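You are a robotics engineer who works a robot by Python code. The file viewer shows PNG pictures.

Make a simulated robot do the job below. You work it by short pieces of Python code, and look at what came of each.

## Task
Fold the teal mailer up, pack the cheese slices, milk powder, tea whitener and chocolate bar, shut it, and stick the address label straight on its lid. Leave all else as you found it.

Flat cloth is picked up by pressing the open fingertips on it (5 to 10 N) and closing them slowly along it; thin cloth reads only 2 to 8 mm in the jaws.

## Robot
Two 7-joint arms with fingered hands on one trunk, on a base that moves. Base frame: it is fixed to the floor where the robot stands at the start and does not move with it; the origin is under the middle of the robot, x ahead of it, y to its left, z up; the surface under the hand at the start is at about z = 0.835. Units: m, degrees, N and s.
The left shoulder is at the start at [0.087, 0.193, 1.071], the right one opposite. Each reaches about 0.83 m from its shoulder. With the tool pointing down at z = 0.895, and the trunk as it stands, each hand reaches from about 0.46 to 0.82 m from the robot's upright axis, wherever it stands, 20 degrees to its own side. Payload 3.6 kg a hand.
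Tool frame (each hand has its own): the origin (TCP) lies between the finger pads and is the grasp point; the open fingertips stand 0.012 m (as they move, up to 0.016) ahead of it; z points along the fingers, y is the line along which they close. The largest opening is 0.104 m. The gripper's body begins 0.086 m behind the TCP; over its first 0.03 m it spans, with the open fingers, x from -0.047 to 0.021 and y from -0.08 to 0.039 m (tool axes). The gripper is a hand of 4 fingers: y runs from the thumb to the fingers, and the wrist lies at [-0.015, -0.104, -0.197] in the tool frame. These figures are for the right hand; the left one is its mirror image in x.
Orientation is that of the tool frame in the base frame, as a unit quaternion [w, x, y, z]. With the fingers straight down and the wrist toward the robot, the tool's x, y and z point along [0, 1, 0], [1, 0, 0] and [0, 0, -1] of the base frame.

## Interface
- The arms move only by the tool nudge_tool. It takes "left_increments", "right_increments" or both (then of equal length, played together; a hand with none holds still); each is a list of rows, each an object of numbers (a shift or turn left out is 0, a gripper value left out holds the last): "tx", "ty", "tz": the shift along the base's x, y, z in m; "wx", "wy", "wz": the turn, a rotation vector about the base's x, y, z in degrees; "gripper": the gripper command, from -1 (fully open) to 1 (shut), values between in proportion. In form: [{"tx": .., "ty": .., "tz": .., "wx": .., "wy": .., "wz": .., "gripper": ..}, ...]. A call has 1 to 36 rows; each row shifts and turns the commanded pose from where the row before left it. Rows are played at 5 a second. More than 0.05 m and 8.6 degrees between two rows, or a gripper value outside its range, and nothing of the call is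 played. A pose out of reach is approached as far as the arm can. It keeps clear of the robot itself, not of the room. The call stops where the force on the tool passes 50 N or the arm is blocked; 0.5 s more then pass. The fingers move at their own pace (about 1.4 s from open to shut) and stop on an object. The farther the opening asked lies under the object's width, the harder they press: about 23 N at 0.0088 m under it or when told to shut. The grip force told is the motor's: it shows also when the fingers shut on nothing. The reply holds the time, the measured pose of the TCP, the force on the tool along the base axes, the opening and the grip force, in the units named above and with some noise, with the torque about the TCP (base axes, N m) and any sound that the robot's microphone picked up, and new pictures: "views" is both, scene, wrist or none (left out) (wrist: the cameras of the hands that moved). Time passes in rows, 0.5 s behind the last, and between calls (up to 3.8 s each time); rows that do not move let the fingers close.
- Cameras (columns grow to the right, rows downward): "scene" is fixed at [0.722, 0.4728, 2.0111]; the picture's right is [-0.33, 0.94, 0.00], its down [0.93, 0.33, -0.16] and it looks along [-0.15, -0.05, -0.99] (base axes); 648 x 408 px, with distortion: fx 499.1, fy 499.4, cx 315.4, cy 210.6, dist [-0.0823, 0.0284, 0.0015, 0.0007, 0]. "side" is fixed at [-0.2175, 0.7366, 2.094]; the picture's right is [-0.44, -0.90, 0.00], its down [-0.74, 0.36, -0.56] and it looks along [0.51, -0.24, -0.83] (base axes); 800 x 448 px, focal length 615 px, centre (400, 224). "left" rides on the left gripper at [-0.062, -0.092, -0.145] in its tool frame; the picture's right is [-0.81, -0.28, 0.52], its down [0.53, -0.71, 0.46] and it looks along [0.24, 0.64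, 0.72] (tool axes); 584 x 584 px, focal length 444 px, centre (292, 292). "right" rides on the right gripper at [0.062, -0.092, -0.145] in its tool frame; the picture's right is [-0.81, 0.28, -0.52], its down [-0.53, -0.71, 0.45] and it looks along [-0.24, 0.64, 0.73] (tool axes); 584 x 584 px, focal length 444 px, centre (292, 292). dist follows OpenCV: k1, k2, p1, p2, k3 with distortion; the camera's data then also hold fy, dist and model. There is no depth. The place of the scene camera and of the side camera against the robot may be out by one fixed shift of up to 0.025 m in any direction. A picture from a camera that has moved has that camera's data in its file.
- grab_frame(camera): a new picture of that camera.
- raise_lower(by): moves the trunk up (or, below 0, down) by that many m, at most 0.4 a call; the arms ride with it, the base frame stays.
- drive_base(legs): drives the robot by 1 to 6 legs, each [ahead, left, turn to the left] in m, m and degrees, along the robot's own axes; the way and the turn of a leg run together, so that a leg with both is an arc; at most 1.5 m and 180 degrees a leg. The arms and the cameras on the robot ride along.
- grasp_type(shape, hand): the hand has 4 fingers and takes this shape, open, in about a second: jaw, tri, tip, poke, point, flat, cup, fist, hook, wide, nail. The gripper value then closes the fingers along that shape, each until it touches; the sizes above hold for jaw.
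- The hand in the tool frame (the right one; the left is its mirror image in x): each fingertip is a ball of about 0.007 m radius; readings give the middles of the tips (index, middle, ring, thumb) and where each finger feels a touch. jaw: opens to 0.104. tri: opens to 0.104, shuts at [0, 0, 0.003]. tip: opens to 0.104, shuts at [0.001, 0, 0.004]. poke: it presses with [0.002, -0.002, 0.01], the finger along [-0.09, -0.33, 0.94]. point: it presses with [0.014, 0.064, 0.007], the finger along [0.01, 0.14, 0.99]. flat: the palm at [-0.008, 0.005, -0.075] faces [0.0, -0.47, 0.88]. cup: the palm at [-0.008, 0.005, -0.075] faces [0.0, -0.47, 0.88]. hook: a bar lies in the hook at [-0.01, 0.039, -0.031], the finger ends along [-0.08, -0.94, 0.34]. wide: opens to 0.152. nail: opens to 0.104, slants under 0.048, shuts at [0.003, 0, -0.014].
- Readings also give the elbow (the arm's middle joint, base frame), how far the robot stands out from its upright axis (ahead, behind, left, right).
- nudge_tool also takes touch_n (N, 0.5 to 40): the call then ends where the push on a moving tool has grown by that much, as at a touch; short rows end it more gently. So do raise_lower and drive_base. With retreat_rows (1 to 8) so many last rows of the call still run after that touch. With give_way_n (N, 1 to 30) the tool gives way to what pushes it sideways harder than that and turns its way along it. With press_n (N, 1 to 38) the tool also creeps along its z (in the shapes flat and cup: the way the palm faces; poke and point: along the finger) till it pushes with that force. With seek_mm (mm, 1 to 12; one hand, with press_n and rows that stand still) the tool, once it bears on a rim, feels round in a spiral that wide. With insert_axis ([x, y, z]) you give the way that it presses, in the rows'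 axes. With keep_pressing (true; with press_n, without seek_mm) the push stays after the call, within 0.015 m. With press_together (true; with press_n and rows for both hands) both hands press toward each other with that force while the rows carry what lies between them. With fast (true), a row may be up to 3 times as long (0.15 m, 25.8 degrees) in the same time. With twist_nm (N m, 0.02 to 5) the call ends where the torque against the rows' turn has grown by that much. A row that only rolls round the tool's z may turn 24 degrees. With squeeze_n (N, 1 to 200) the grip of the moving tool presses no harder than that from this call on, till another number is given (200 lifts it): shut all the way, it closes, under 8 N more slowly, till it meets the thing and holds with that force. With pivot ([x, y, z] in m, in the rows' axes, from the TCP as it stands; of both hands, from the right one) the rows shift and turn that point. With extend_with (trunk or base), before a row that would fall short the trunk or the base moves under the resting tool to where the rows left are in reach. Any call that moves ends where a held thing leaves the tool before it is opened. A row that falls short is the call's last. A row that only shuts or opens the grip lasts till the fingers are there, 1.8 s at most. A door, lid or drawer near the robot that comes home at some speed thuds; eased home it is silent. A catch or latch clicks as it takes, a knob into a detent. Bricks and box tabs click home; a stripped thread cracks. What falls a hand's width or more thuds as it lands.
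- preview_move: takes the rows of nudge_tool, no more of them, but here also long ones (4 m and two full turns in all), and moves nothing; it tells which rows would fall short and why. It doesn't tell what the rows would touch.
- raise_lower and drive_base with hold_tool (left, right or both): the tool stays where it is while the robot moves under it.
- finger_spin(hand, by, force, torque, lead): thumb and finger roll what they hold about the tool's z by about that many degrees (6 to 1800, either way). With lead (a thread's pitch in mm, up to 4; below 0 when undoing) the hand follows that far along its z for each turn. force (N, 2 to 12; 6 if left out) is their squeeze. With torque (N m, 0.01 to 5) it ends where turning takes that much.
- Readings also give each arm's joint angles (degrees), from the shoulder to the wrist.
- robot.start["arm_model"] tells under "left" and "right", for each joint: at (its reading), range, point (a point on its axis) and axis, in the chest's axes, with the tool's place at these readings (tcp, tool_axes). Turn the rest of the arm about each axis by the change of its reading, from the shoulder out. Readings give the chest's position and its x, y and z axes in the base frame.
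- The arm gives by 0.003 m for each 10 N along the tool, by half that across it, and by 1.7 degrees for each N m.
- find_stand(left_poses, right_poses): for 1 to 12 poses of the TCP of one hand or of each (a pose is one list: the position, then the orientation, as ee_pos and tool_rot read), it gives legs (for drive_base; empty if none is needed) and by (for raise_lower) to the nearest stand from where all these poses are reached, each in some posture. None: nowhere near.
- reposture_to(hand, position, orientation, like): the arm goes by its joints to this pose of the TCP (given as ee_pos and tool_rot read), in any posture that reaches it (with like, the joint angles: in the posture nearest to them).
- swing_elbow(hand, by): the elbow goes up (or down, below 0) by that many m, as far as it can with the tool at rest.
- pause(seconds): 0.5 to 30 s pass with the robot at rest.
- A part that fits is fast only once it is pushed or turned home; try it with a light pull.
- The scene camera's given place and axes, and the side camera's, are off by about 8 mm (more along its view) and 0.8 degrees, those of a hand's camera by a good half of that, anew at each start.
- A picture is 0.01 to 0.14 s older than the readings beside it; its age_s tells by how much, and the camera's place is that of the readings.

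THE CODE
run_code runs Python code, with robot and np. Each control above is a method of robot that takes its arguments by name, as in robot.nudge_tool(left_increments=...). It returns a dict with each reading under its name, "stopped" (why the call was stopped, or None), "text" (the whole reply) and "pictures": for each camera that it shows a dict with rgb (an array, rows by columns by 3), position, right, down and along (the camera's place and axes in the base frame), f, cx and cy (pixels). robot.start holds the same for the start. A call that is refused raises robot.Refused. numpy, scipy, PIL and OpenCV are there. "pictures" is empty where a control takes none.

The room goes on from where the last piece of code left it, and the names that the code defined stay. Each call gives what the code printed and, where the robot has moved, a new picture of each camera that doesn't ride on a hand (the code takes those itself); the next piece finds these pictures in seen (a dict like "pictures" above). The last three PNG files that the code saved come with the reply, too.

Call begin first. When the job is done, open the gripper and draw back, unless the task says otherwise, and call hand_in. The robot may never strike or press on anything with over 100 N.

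Request:
begin()

```text
The code runs in /workdir/runs/start0.
time: 0.0
left_ee_pos: [0.424, 0.3986, 1.0373]
left_tool_rot: [0.0, 0.707, 0.707, 0.001]
left_wrist_force: [0.2, 0.4, 0.0]
left_wrist_torque: [0.03, -0.02, -0.01]
left_grip_width: 0.1034
left_finger_force: 0.1
left_shape: jaw
left_fingertips: [[-0.0058, 0.0579, 0.003], [0.0107, 0.059, 0.0035], [0.0279, 0.0595, 0.0001], [-0.0003, -0.0582, 0.0015]]
left_joint angles: [38.3, 84.0, 34.7, 117.8, 86.3, -93.8, 24.3]
left_elbow: [0.1119, 0.5031, 1.0566]
right_ee_pos: [0.5336, -0.0535, 1.086]
right_tool_rot: [0.001, 0.707, 0.708, 0.001]
right_wrist_force: [-0.1, 0.2, 0.0]
right_wrist_torque: [-0.04, -0.04, 0.0]
right_grip_width: 0.1035
right_finger_force: 0.1
right_shape: jaw
right_fingertips: [[0.0061, 0.058, 0.003], [-0.0114, 0.0598, 0.0038], [-0.0274, 0.0598, -0.0008], [0.0009, -0.059, 0.0016]]
right_joint angles: [132.3, 25.7, -59.3, 102.3, -113.3, 110.7, -114.8]
right_elbow: [0.3754, -0.3061, 1.1239]
trunk travel left (down, up): [-0.3, 0.236]
robot x, y, heading: [-0.0005, 0.0002, -0.1]
stands out: [0.61, 0.284, 0.57, 0.377]
chest position: [0.0708, 0.0, 1.0815]
chest axes: [[0.8266, 0.0, -0.5628], [0.0, 1.0, 0.0], [0.5628, 0.0, 0.8266]]
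at 0 s; pictures: scene, side
```

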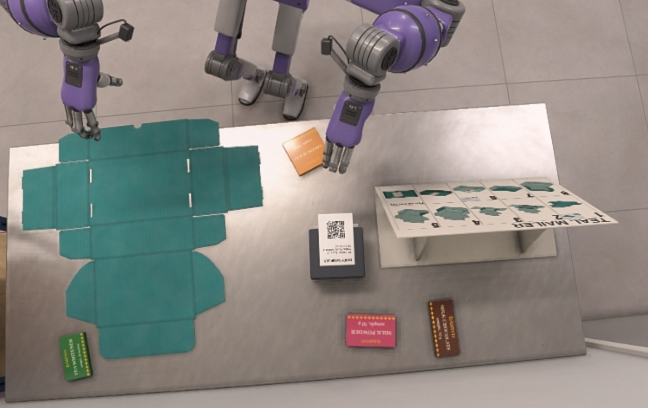

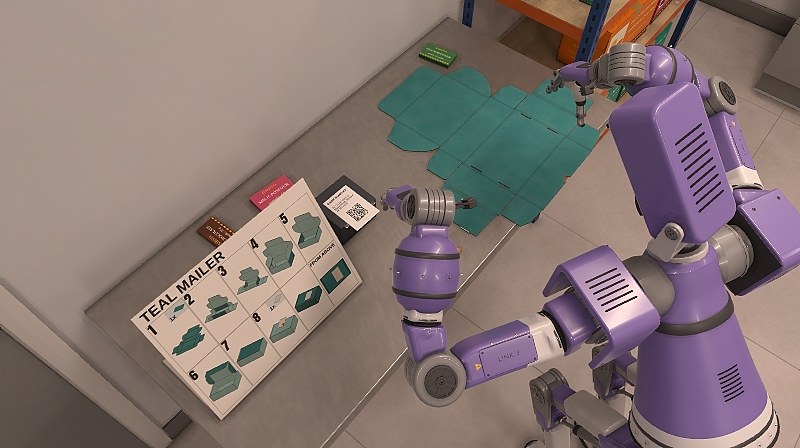

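```python
import numpy as np, cv2, os
from PIL import Image
print(robot.start.keys())
for k,v in robot.start['pictures'].items():
    print(k,{a:(b if a!='rgb' else b.shape) for a,b in v.items()})
print(robot.start['arm_model'])
def save(name,rgb,scale=1,crop=None):
    im=Image.fromarray(np.asarray(rgb).astype(np.uint8))
    if crop: im=im.crop(crop)
    if scale!=1: im=im.resize((int(im.width*scale),int(im.height*scale)),Image.LANCZOS)
    im.save(name)
    return os.path.abspath(name)
P=robot.start['pictures']
print(save('side_card.png',P['side']['rgb'],4,(120,165,380,425)))
l=robot.grab_frame(camera='left'); r=robot.grab_frame(camera='right')
print(l.keys()); print(l['text'])
save('l.png',l['pictures']['left']['rgb'],1.5);save('r.png',r['pictures']['right']['rgb'],1.5)
```

```text
dict_keys(['stopped', 'text', 'time', 'left_ee_pos', 'left_tool_rot', 'left_wrist_force', 'left_wrist_torque', 'left_grip_width', 'left_finger_force', 'left_shape', 'left_fingertips', 'left_joint angles', 'left_elbow', 'right_ee_pos', 'right_tool_rot', 'right_wrist_force', 'right_wrist_torque', 'right_grip_width', 'right_finger_force', 'right_shape', 'right_fingertips', 'right_joint angles', 'right_elbow', 'trunk travel left (down, up)', 'robot x, y, heading', 'stands out', 'chest position', 'chest axes', 'pictures', 'arm_model'])
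scene {'position': array([0.722 , 0.4728, 2.0111]), 'right': array([-0.3318,  0.9433,  0.    ]), 'down': array([ 0.9307,  0.3274, -0.1631]), 'along': array([-0.1539, -0.0541, -0.9866]), 'f': 499.1, 'cx': 315.4, 'cy': 210.6, 'fy': 499.4, 'dist': array([-0.0823,  0.0284,  0.0015,  0.0007,  0.    ]), 'model': 'radial', 'age_s': 0.092, 'rgb': (408, 648, 3)}
right {'position': array([0.4431, 0.0094, 1.2302]), 'right': array([ 0.2752, -0.8101,  0.5178]), 'down': array([-0.7118, -0.5336, -0.4566]), 'along': array([ 0.6462, -0.2429, -0.7235]), 'f': 443.9, 'cx': 292.0, 'cy': 292.0, 'age_s': 0.093, 'rgb': (584, 584, 3)}
left {'position': array([0.3319, 0.3346, 1.1824]), 'right': array([-0.2754, -0.8112, -0.5159]), 'down': array([-0.7133,  0.5322, -0.456 ]), 'along': array([ 0.6445,  0.2423, -0.7252]), 'f': 443.9, 'cx': 292.0, 'cy': 292.0, 'age_s': 0.117, 'rgb': (584, 584, 3)}
side {'position': array([-0.2175,  0.7366,  2.094 ]), 'right': array([-0.4362, -0.8998,  0.    ]), 'down': array([-0.7448,  0.3611, -0.5612]), 'along': array([ 0.505 , -0.2448, -0.8277]), 'f': 615.4, 'cx': 400.0, 'cy': 224.0, 'age_s': 0.106, 'rgb': (448, 800, 3)}
{'left': {'at': [38.32, 83.99, 34.73, 117.79, 86.3, -93.82, 24.32], 'range': [[-66.0, 170.0], [-23.0, 147.0], [-147.0, 147.0], [2.0, 144.0], [-164.0, 164.0], [-115.0, 115.0], [-172.0, 172.0]], 'point': [[0.02, 0.1246, 0.0], [0.02, 0.1926, 0.0], [0.0261, 0.2857, -0.0077], [0.0488, 0.5046, 0.0022], [0.0756, 0.4932, 0.0944], [0.1205, 0.4128, 0.2672], [0.1726, 0.4128, 0.2495]], 'axis': [[0.0, -1.0, 0.0], [0.7845, 0.0, 0.6201], [-0.0649, -0.9945, 0.0822], [0.9538, -0.0861, -0.288], [-0.2293, 0.4108, -0.8824], [-0.1324, -0.9113, -0.3899], [-0.9469, 0.0, 0.3215]], 'slides': [False, False, False, False, False, False, False], 'tcp': [0.3179, 0.3978, 0.1629],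 'tool_axes': [[-0.0001, 1.0, -0.0001], [0.8266, 0.0001, 0.5627], [0.5627, 0.0, -0.8266]]}, 'right': {'at': [132.33, 25.66, -59.32, 102.29, -113.29, 110.66, -114.78], 'range': [[-66.0, 170.0], [-23.0, 147.0], [-147.0, 147.0], [2.0, 144.0], [-164.0, 164.0], [-115.0, 115.0], [-172.0, 172.0]], 'point': [[0.02, -0.1246, 0.0], [0.02, -0.1926, 0.0], [0.0824, -0.2331, 0.0568], [0.2259, -0.3051, 0.2077], [0.2252, -0.2344, 0.2735], [0.1844, -0.068, 0.3684], [0.2365, -0.068, 0.3508]], 'axis': [[0.0, -1.0, 0.0], [0.6735, 0.0, -0.7392], [0.6663, -0.4331, 0.607], [-0.7425, -0.4599, 0.4869], [-0.2085, 0.8496, 0.4845], [-0.2911, 0.419, -0.8601], [0.9472, 0.0, -0.3206]], 'slides': [False, False, False, False, False, False, False], 'tcp': [0.3818, -0.053, 0.2643], 'tool_axes': [[-0.0001, 1.0, -0.0002], [0.8261, 0.0001, 0.5635], [0.5635, -0.0001, -0.8261]]}}
/workdir/runs/start0/side_card.png
dict_keys(['stopped', 'text', 'taken', 'pictures'])
taken
at 0 s; pictures: side_card.png, l.png, r.png
```

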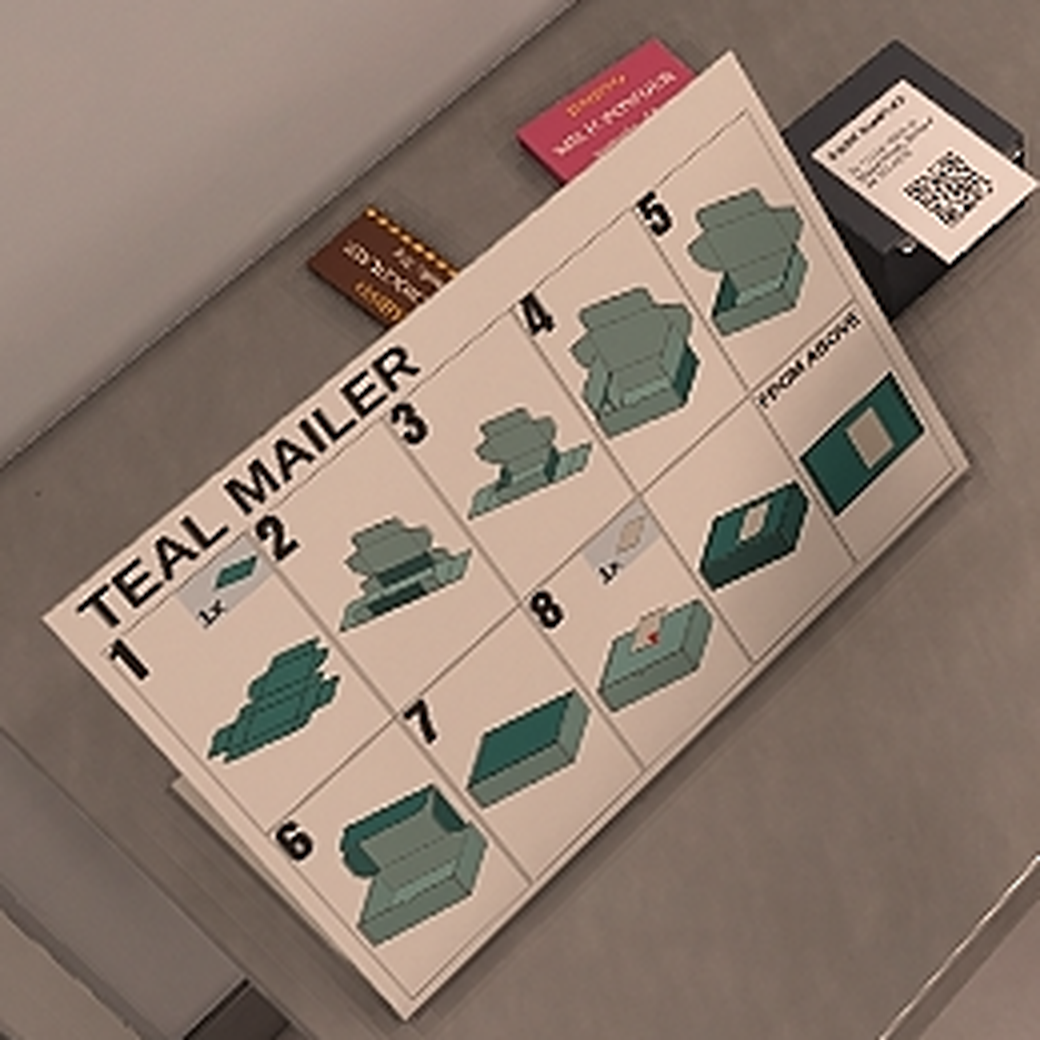

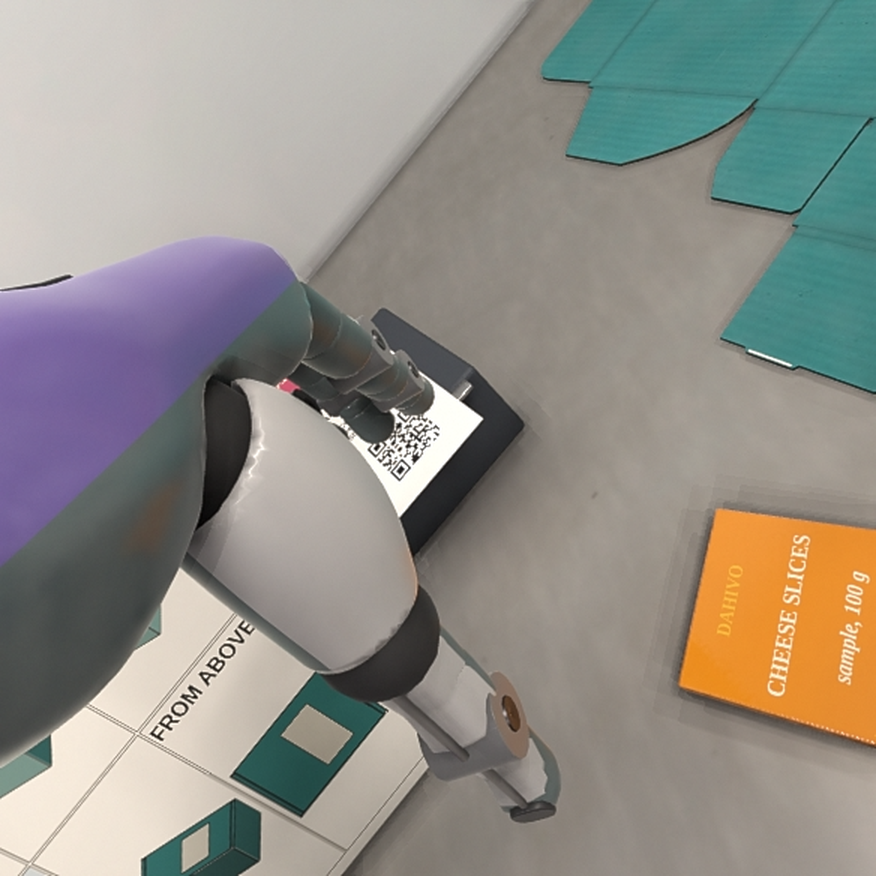

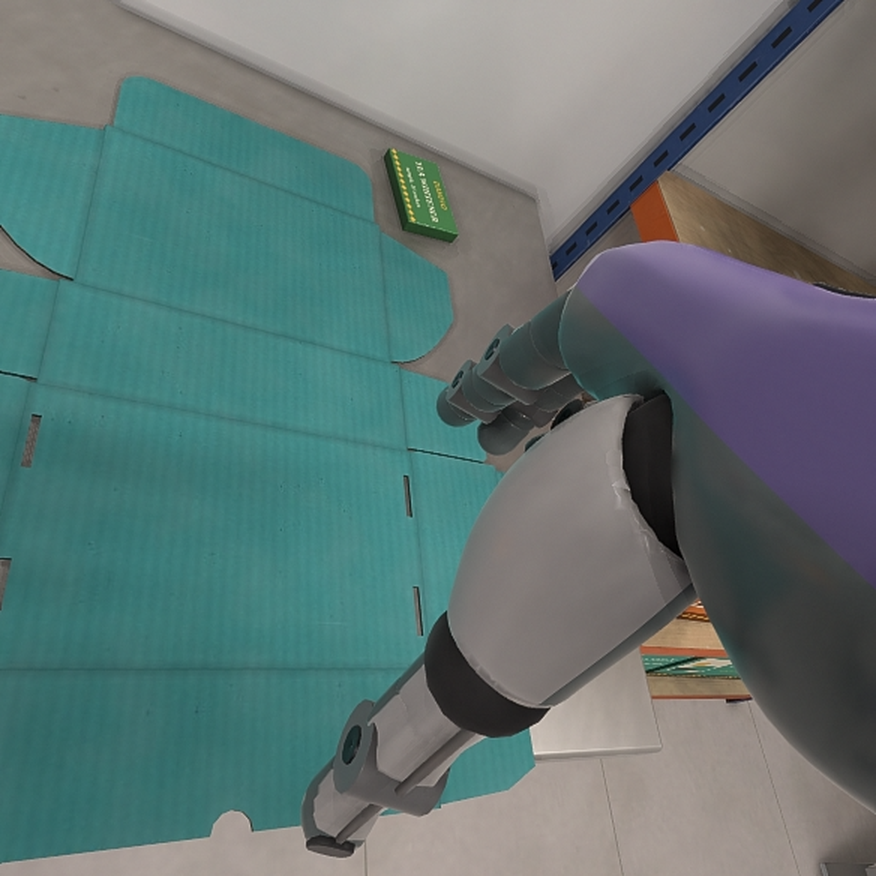

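```python
from scipy.spatial.transform import Rotation as Rot
def proj(cam,pts):
    pts=np.atleast_2d(np.asarray(pts,float))
    d=pts-cam['position']
    x=d@cam['right'];y=d@cam['down'];z=d@cam['along']
    x=x/z;y=y/z
    if 'dist' in cam and cam['dist'] is not None:
        k1,k2,p1,p2,k3=cam['dist']; r2=x*x+y*y
        rad=1+k1*r2+k2*r2*r2+k3*r2**3
        x,y=x*rad+2*p1*x*y+p2*(r2+2*x*x), y*rad+p1*(r2+2*y*y)+2*p2*x*y
    u=cam['f']*x+cam['cx'];v=cam.get('fy',cam['f'])*y+cam['cy']
    u[z<=0]=-1e4
    return np.stack([u,v],1)
def ray(cam,u,v):
    x=(u-cam['cx'])/cam['f'];y=(v-cam['cy'])/cam.get('fy',cam['f'])
    if 'dist' in cam and cam['dist'] is not None:
        K=np.eye(3)
        p=cv2.undistortPoints(np.array([[[x,y]]],float),K,np.array(cam['dist'],float))[0,0]
        x,y=p
    d=cam['along']+x*cam['right']+y*cam['down']
    return d/np.linalg.norm(d)
def bp(cam,u,v,z=0.835):
    d=ray(cam,u,v);t=(z-cam['position'][2])/d[2]
    return cam['position']+t*d
def tri(obs):
    A=np.zeros((3,3));b=np.zeros(3)
    for cam,u,v in obs:
        d=ray(cam,u,v);M=np.eye(3)-np.outer(d,d);A+=M;b+=M@cam['position']
    p=np.linalg.solve(A,b)
    return p,[np.round(proj(c,p)[0]-[u,v],1) for c,u,v in obs]
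def topdown(cam,name,xr,yr,z=0.835,res=0.001,grid=0.05):
    xs=np.arange(xr[1],xr[0],-res);ys=np.arange(yr[1],yr[0],-res)
    X,Y=np.meshgrid(xs,ys,indexing='ij')
    uv=proj(cam,np.stack([X.ravel(),Y.ravel(),np.full(X.size,z)],1)).reshape(X.shape+(2,)).astype(np.float32)
    im=cv2.remap(np.ascontiguousarray(cam['rgb']),uv[...,0],uv[...,1],cv2.INTER_CUBIC)
    if grid:
        ov=im.copy()
        for x in np.arange(np.ceil(xr[0]/grid)*grid,xr[1],grid):
            r=int(round((xr[1]-x)/res));cv2.line(ov,(0,r),(im.shape[1],r),(255,255,0),1)
        for y in np.arange(np.ceil(yr[0]/grid)*grid,yr[1],grid):
            c=int(round((yr[1]-y)/res));cv2.line(ov,(c,0),(c,im.shape[0]),(255,255,0),1)
        im=cv2.addWeighted(im,0.75,ov,0.25,0)
        for x in np.arange(np.ceil(xr[0]/grid)*grid,xr[1],grid):
            r=int(round((xr[1]-x)/res));cv2.putText(im,'%.2f'%x,(0,r),0,0.4,(255,255,0),1)
        for y in np.arange(np.ceil(yr[0]/grid)*grid,yr[1],grid):
            c=int(round((yr[1]-y)/res));cv2.putText(im,'%.2f'%y,(c-14,12),0,0.35,(255,255,0),1)
    if name: Image.fromarray(im).save(name)
    return im
P0=robot.start['pictures']
_=topdown(P0['scene'],'td_scene.png',(0.1,1.1),(-0.5,1.0),res=0.001)
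_=topdown(P0['side'],'td_side.png',(0.1,1.1),(-0.5,0.5),res=0.001)
_=topdown(P0['right'],'td_right.png',(0.1,1.1),(-0.5,0.5),res=0.001)
```

```text
at 0 s; pictures: td_scene.png, td_side.png, td_right.png
```

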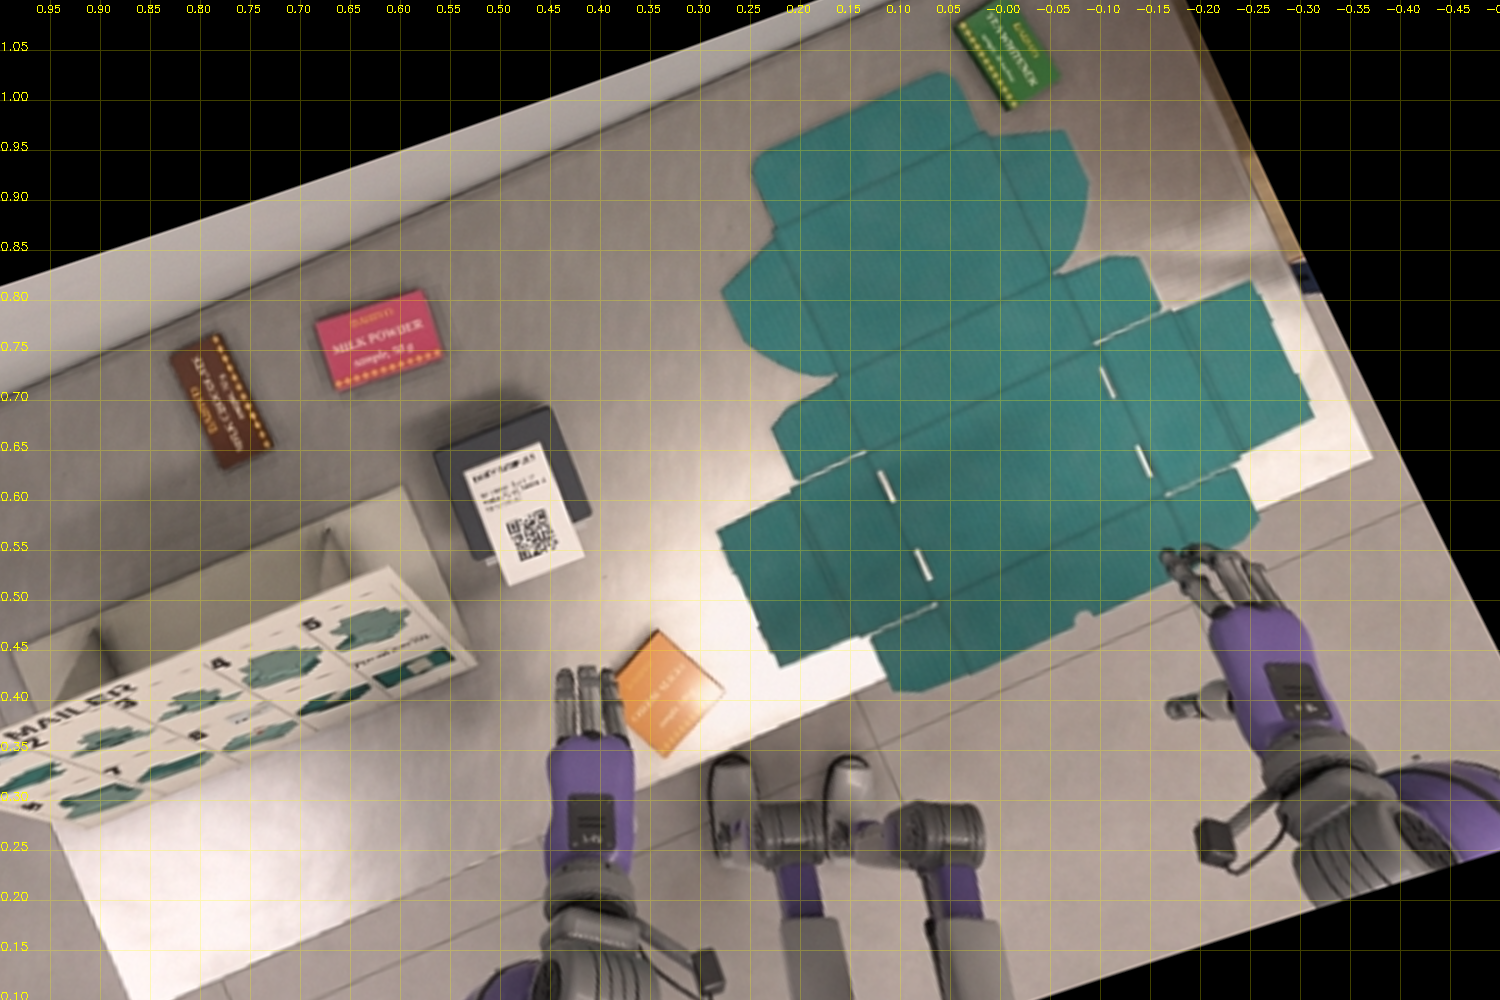

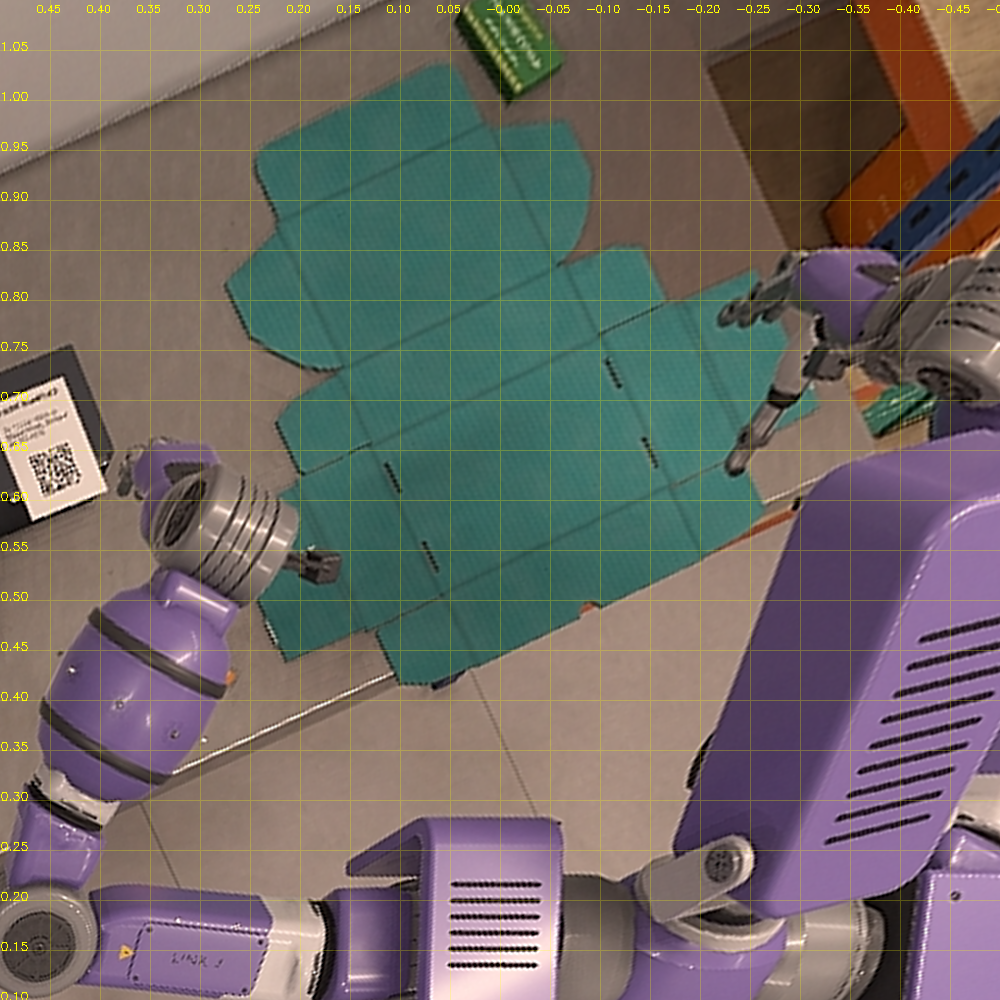

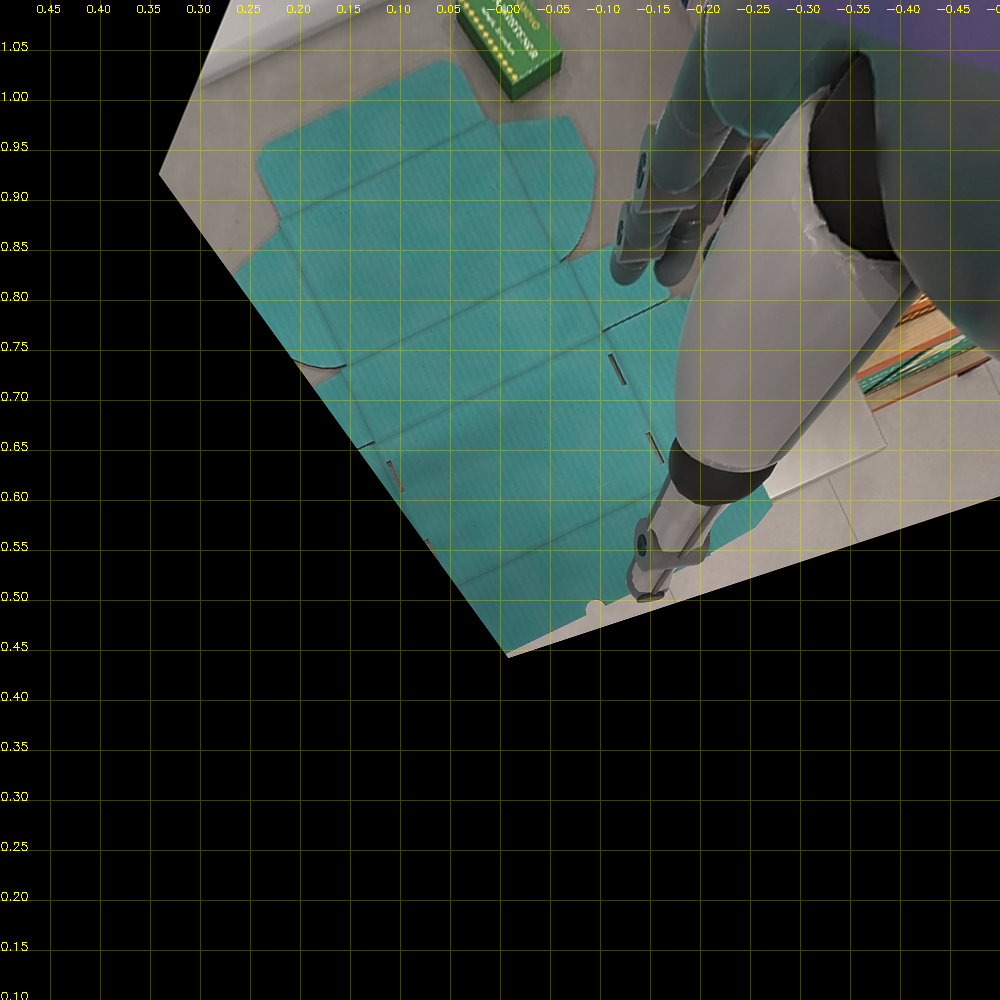

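```python
S=P0['scene'];D=P0['side']
for n,a,b in [('TL',(619,222),(131,318)),('TR',(397,237),(303,178)),('BR',(375,187),(362,281)),('BL',(559,184),(222,420)),
              ('lab1',(319,213),(380,211)),('lab2',(352,213),(357,231)),('lab3',(355,265),(323,203)),('lab4',(320,266),(346,185))]:
    print(n,*tri([(S,*a),(D,*b)]))
ST={}
LOG=[]
def upd(r):
    for k,v in r.items():
        if k not in('pictures','text'): ST[k]=v
    return r
upd(robot.start)
def q2R(q): return Rot.from_quat([q[1],q[2],q[3],q[0]])
def R2q(R):
    q=R.as_quat();return [float(q[3]),float(q[0]),float(q[1]),float(q[2])]
def pose(h): return np.array(ST[h+'_ee_pos'],float),q2R(ST[h+'_tool_rot'])
def mkR(z,y):
    z=np.array(z,float);z/=np.linalg.norm(z);y=np.array(y,float);y-=z*(y@z);y/=np.linalg.norm(y)
    return Rot.from_matrix(np.stack([np.cross(y,z),y,z],1))
def rows_between(p0,R0,p1,R1,n):
    dp=(np.array(p1)-p0)/n;w=(R1*R0.inv()).as_rotvec(degrees=True)/n
    return [dict(tx=float(dp[0]),ty=float(dp[1]),tz=float(dp[2]),wx=float(w[0]),wy=float(w[1]),wz=float(w[2])) for i in range(n)]
def nsteps(p0,R0,p1,R1,step=0.03,ang=7):
    return max(1,int(np.ceil(np.linalg.norm(np.array(p1)-p0)/step-1e-9)),int(np.ceil(np.degrees((R1*R0.inv()).magnitude())/ang-1e-9)))
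print(robot.pause(seconds=0.5)['text'])
```

```text
TL [0.41195003 0.96091778 1.11027031] [array([-2.7, -1.4]), array([-3.2, -0.2])]
TR [0.57620028 0.57646737 1.10473067] [array([-1.7, -1.2]), array([-1.8,  0.1])]
BR [0.43874445 0.52010413 0.84909098] [array([-1.4, -1. ]), array([-1.8,  0.3])]
BL [0.2784181  0.91955277 0.85229555] [array([-8.6, -5.3]), array([-12.1,   0.4])]
lab1 [0.55318399 0.41884288 0.91970472] [array([-1.3, -0.9]), array([-1.5,  0.3])]
lab2 [0.52822206 0.48828581 0.91501882] [array([-1.1, -0.8]), array([-1.4,  0.2])]
lab3 [0.635038   0.53028475 0.91743224] [array([-1.6, -1.1]), array([-1.8,  0.2])]
lab4 [0.6624131  0.4592971  0.91488003] [array([-1.4, -1. ]), array([-1.5,  0.2])]
time: 0.5
left_ee_pos: [0.424, 0.3986, 1.0373]
left_tool_rot: [0.0, 0.707, 0.707, 0.001]
left_wrist_force: [0.1, -0.1, 0.3]
left_mean force: [-0.12, 0.33, 0.1]
left_wrist_torque: [0.0, 0.0, -0.01]
left_grip_width: 0.1034
left_finger_force: 0.0
left_shape: jaw
left_fingertips: [[-0.0058, 0.0579, 0.003], [0.0107, 0.059, 0.0035], [0.0279, 0.0595, 0.0001], [-0.0003, -0.0582, 0.0015]]
left_joint angles: [38.3, 84.0, 34.7, 117.8, 86.3, -93.8, 24.3]
left_elbow: [0.1119, 0.5031, 1.0566]
right_ee_pos: [0.5336, -0.0535, 1.086]
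right_tool_rot: [0.001, 0.707, 0.708, 0.001]
right_wrist_force: [0.5, 0.6, -0.7]
right_mean force: [0.18, -0.16, -0.08]
right_wrist_torque: [0.0, 0.02, -0.02]
right_grip_width: 0.1035
right_finger_force: 0.1
right_shape: jaw
right_fingertips: [[0.0061, 0.058, 0.003], [-0.0114, 0.0598, 0.0038], [-0.0274, 0.0598, -0.0008], [0.0009, -0.059, 0.0016]]
right_joint angles: [132.3, 25.7, -59.3, 102.3, -113.3, 110.7, -114.8]
right_elbow: [0.3754, -0.3061, 1.1239]
trunk travel left (down, up): [-0.3, 0.236]
robot x, y, heading: [-0.0005, 0.0002, -0.1]
stands out: [0.61, 0.284, 0.57, 0.377]
chest position: [0.0708, 0.0, 1.0815]
chest axes: [[0.8266, 0.0, -0.5628], [0.0, 1.0, 0.0], [0.5628, 0.0, 0.8266]]
at 1 s; pictures: scene, side
```

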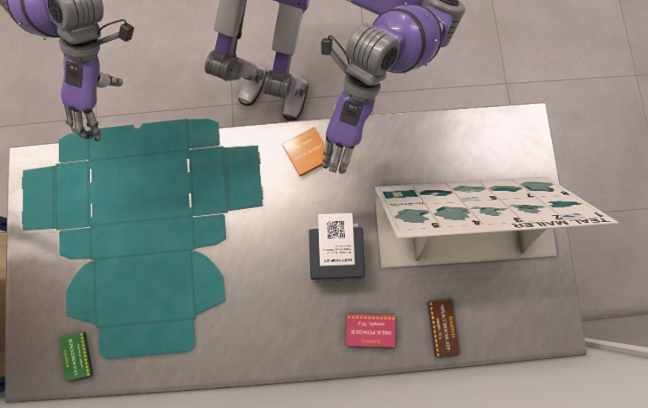

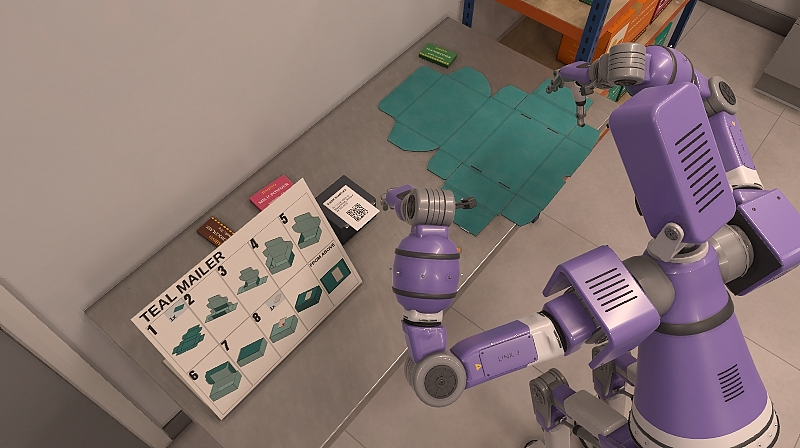

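```python
CAMT={}
for h in('left','right'):
    p,R=np.array(robot.start[h+'_ee_pos']),q2R(robot.start[h+'_tool_rot']);c=P0[h]
    CAMT[h]=(R.inv().apply(c['position']-p),R.inv()*Rot.from_matrix(np.stack([c['right'],c['down'],c['along']],1)))
    print(h,CAMT[h][0],CAMT[h][1].as_matrix().T)
def camat(h,p,R):
    M=(R*CAMT[h][1]).as_matrix()
    return dict(position=p+R.apply(CAMT[h][0]),right=M[:,0],down=M[:,1],along=M[:,2],f=443.9,cx=292.,cy=292.)
CMD={h:pose(h) for h in('left','right')}
def short(r,hs=('left','right')):
    s='t=%.1f stopped=%s'%(r.get('time',-1),r.get('stopped'))
    for h in hs:
        if h+'_ee_pos' in r:
            s+='\n  %s p=%s F=%s w=%.4f gf=%.1f'%(h,r[h+'_ee_pos'],r.get(h+'_mean force',r[h+'_wrist_force']),r[h+'_grip_width'],r[h+'_finger_force'])
    known=('time','left_','right_','trunk travel','robot x','stands out','chest ')
    for ln in r['text'].split('\n'):
        if ln and not ln.startswith(known): s+='\n  # '+ln
        elif 'touch' in ln: s+='\n  # '+ln
    print(s)
cardc=np.array([0.425,0.74,0.98]);cn=np.array([-0.796,-0.337,0.5])
corners=np.array([[0.412,0.961,1.11],[0.576,0.576,1.105],[0.439,0.52,0.849],[0.275,0.905,0.85]])
p0,R0=pose('left')
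for yaw,pitch in [(30,15),(40,15),(45,20)]:
    R=Rot.from_euler('z',yaw,degrees=True)*Rot.from_euler('y',-pitch,degrees=True)*R0
    cp=cardc+0.42*cn+np.array([0,0,0.02])
    p=cp-R.apply(CAMT['left'][0])
    print(yaw,pitch,p,proj(camat('left',p,R),corners).round())
    print(robot.preview_move(left_increments=rows_between(p0,R0,p,R,10))['text'])
```

```text
left [-0.06379461 -0.09189461 -0.1453205 ] [[-0.81191355 -0.27615867  0.51432749]
 [ 0.5315616  -0.7139341   0.45578543]
 [ 0.24132684  0.64345511  0.72644812]]
right [ 0.06302756 -0.09000301 -0.14445513] [[-0.81045769  0.27549212 -0.51697429]
 [-0.53264551 -0.71387973  0.45460367]
 [-0.24381774  0.64380107  0.72530896]]
30 15 [0.16824643 0.71714383 1.0936814 ] [[ 169.  179.]
 [ 591. -129.]
 [ 762.  224.]
 [ 313.  418.]]
every row is in reach
left fingertips at the last pose, as now bent (base frame): [[0.221, 0.74, 1.106], [0.213, 0.755, 1.105], [0.205, 0.77, 1.109], [0.12, 0.689, 1.076]]
40 15 [0.14645879 0.72881003 1.0936814 ] [[ 230.  124.]
 [ 759. -232.]
 [ 896.  219.]
 [ 351.  376.]]
every row is in reach
left fingertips at the last pose, as now bent (base frame): [[0.194, 0.76, 1.106], [0.184, 0.774, 1.105], [0.173, 0.787, 1.109], [0.103, 0.691, 1.076]]
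45 20 [0.14171389 0.74000355 1.10515066] [[ 287.  134.]
 [ 891. -240.]
 [1051.  264.]
 [ 393.  393.]]
every row is in reach
left fingertips at the last pose, as now bent (base frame): [[0.186, 0.774, 1.123], [0.175, 0.787, 1.122], [0.163, 0.798, 1.126], [0.104, 0.7, 1.083]]
at 1 s; pictures: scene, side
```

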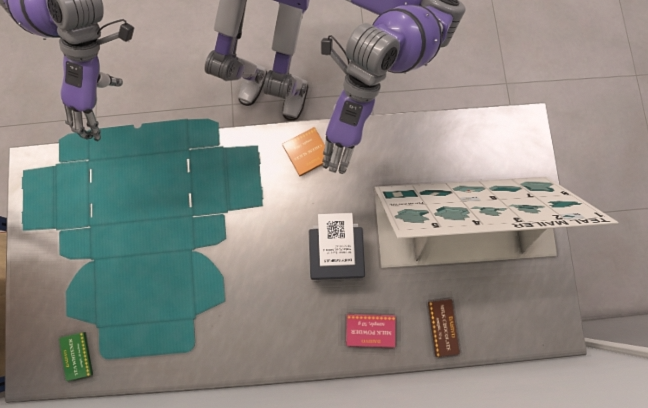

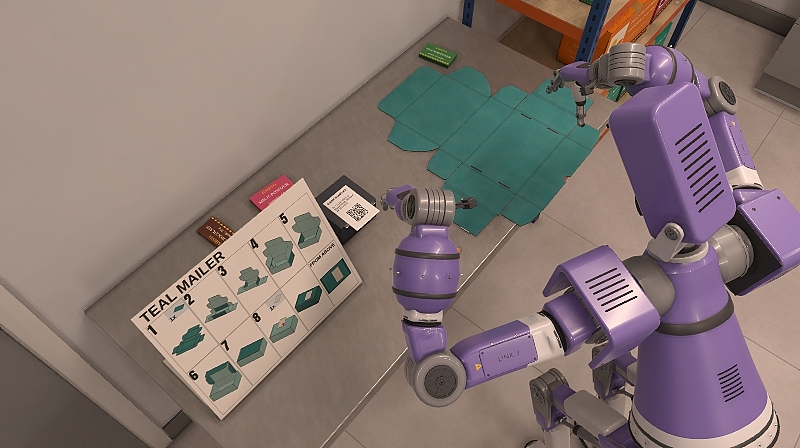

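```python
def build(h,wps,step=0.03,ang=7):
    p,R=CMD[h];rows=[]
    for wp in wps:
        p1=np.array(wp[0],float) if wp[0] is not None else p;R1=wp[1] if wp[1] is not None else R
        n=nsteps(p,R,p1,R1,step,ang)
        rr=rows_between(p,R,p1,R1,n)
        if len(wp)>2 and wp[2] is not None: rr[0]['gripper']=float(wp[2])
        rows+=rr;p,R=p1,R1
    return rows,(p,R)
def go(left=None,right=None,step=0.03,ang=7,still=0,quiet=False,**kw):
    rows={};end={}
    for h,w in(('left',left),('right',right)):
        if w is not None:
            if isinstance(w,tuple): w=[w]
            rows[h],end[h]=build(h,w,step,ang)
    n=max(len(v) for v in rows.values())+still
    for h in rows: rows[h]=rows[h]+[{'tx':0.0} for _ in range(n-len(rows[h]))]
    for i in range(0,n,36):
        r=upd(robot.nudge_tool(**{h+'_increments':rows[h][i:i+36] for h in rows},**kw))
        if r['stopped']: break
    for h in rows:
        pm,Rm=pose(h)
        if r['stopped'] or 'press_n' in kw or 'give_way_n' in kw: CMD[h]=(pm,Rm)
        else:
            CMD[h]=end[h]
            e=np.linalg.norm(pm-end[h][0]);a=np.degrees((Rm*end[h][1].inv()).magnitude())
            if e>0.003 or a>1.5: print('  !! %s off by %s, %.1f deg'%(h,np.round(pm-end[h][0],4),a))
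    if not quiet or r['stopped']: short(r,list(rows))
    return r
def sync(*hs):
    for h in hs or('left','right'): CMD[h]=pose(h)
def pic(c,name=None,scale=1.5,crop=None):
    p=robot.grab_frame(camera=c)['pictures'][c]
    if name: save(name,p['rgb'],scale,crop)
    return p
R=Rot.from_euler('z',15,degrees=True)*Rot.from_euler('y',-28,degrees=True)*R0
cp=cardc+0.42*cn+np.array([0,0,0.02])
p=cp-R.apply(CAMT['left'][0]);print(p,proj(camat('left',p,R),corners).round())
go(left=[(np.array([0.3,0.5,1.14]),R),(p,R)])
c1=pic('left','c1.png')
```

```text
[0.21846334 0.69895712 1.12512264] [[141. 338.]
 [482.  88.]
 [707. 348.]
 [301. 602.]]
t=4.0 stopped=None
  left p=[0.2184, 0.6985, 1.1245] F=[0.4, 0.8, 0.0] w=0.1034 gf=0.1
  # left joints allow a turn about the tool's z of: [30.0, -110.0]
at 4 s; pictures: scene, side, c1.png
```

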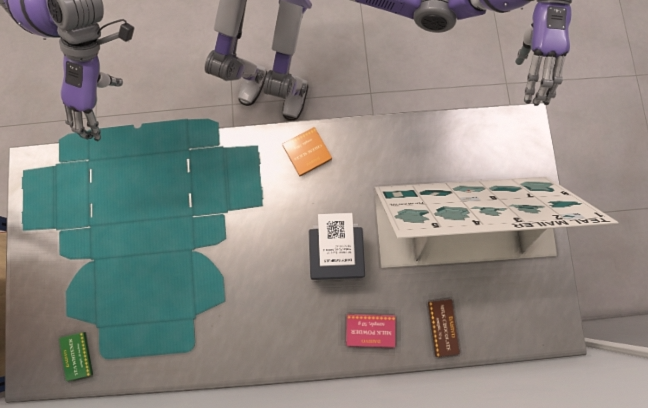

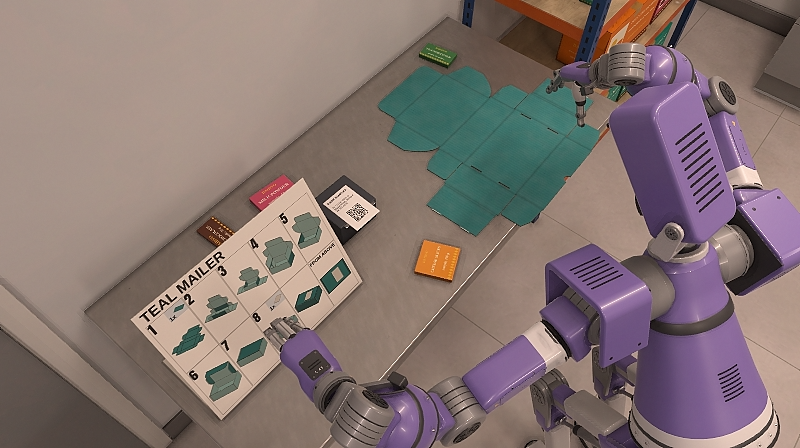

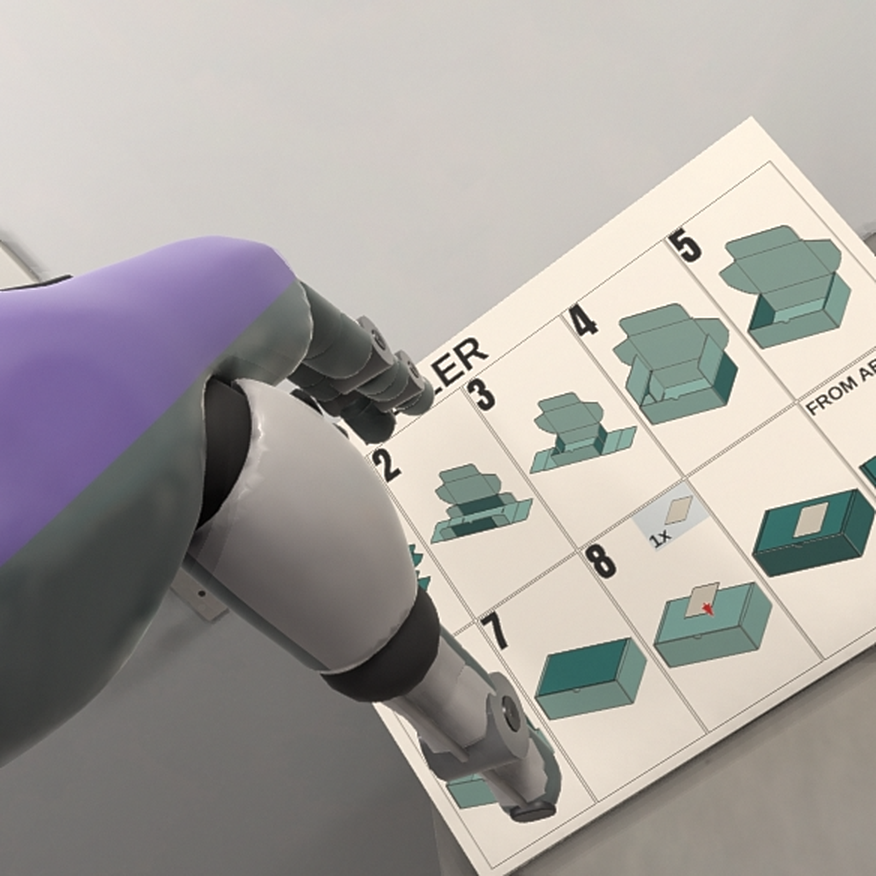

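```python
def cardview(cam,name,res=0.0003):
    TL=np.array([0.412,0.961,1.11]);TR=np.array([0.576,0.576,1.105]);BR=np.array([0.439,0.52,0.849])
    ex=(TR-TL);W=np.linalg.norm(ex);ex/=W;ey=BR-TR;H=np.linalg.norm(ey);ey/=H
    a=np.arange(-0.01,W+0.02,res);b=np.arange(0.0,H+0.01,res)
    B,A=np.meshgrid(b,a,indexing='ij')
    pts=TL+A.reshape(-1,1)*ex+B.reshape(-1,1)*ey
    uv=proj(cam,pts).reshape(A.shape+(2,)).astype(np.float32)
    im=cv2.remap(np.ascontiguousarray(cam['rgb']),uv[...,0],uv[...,1],cv2.INTER_CUBIC)
    Image.fromarray(im).save(name)
p,R=CMD['left']
go(left=(p+np.array([-0.03,0.13,0.0]),Rot.from_euler('z',8,degrees=True)*R))
c2=pic('left');cardview(c2,'c2.png')
go(left=(p+np.array([0.10,-0.08,-0.04]),R))
c3=pic('left');cardview(c3,'c3.png')
```

```text
!! left off by [ 0.0027 -0.0081  0.0003], 0.5 deg
t=5.6 stopped=None
  left p=[0.1912, 0.8209, 1.1254] F=[0.4, -0.1, 0.4] w=0.1034 gf=0.3
  # left hand out of reach, approached as far as the arm can: row 5 (row 5: the arm is stretched; short by 0.007 m and 0.0 degrees)
  # left joints allow a turn about the tool's z of: [0.0, 0.0]
  !! left off by [ 0.0022 -0.0083 -0.0016], 0.3 deg
t=8.3 stopped=None
  left p=[0.3207, 0.6107, 1.0835] F=[0.0, 0.4, -0.5] w=0.1034 gf=0.2
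  # left joints allow a turn about the tool's z of: [80.0, -80.0]
at 8 s; pictures: scene, side, c2.png, c3.png
```

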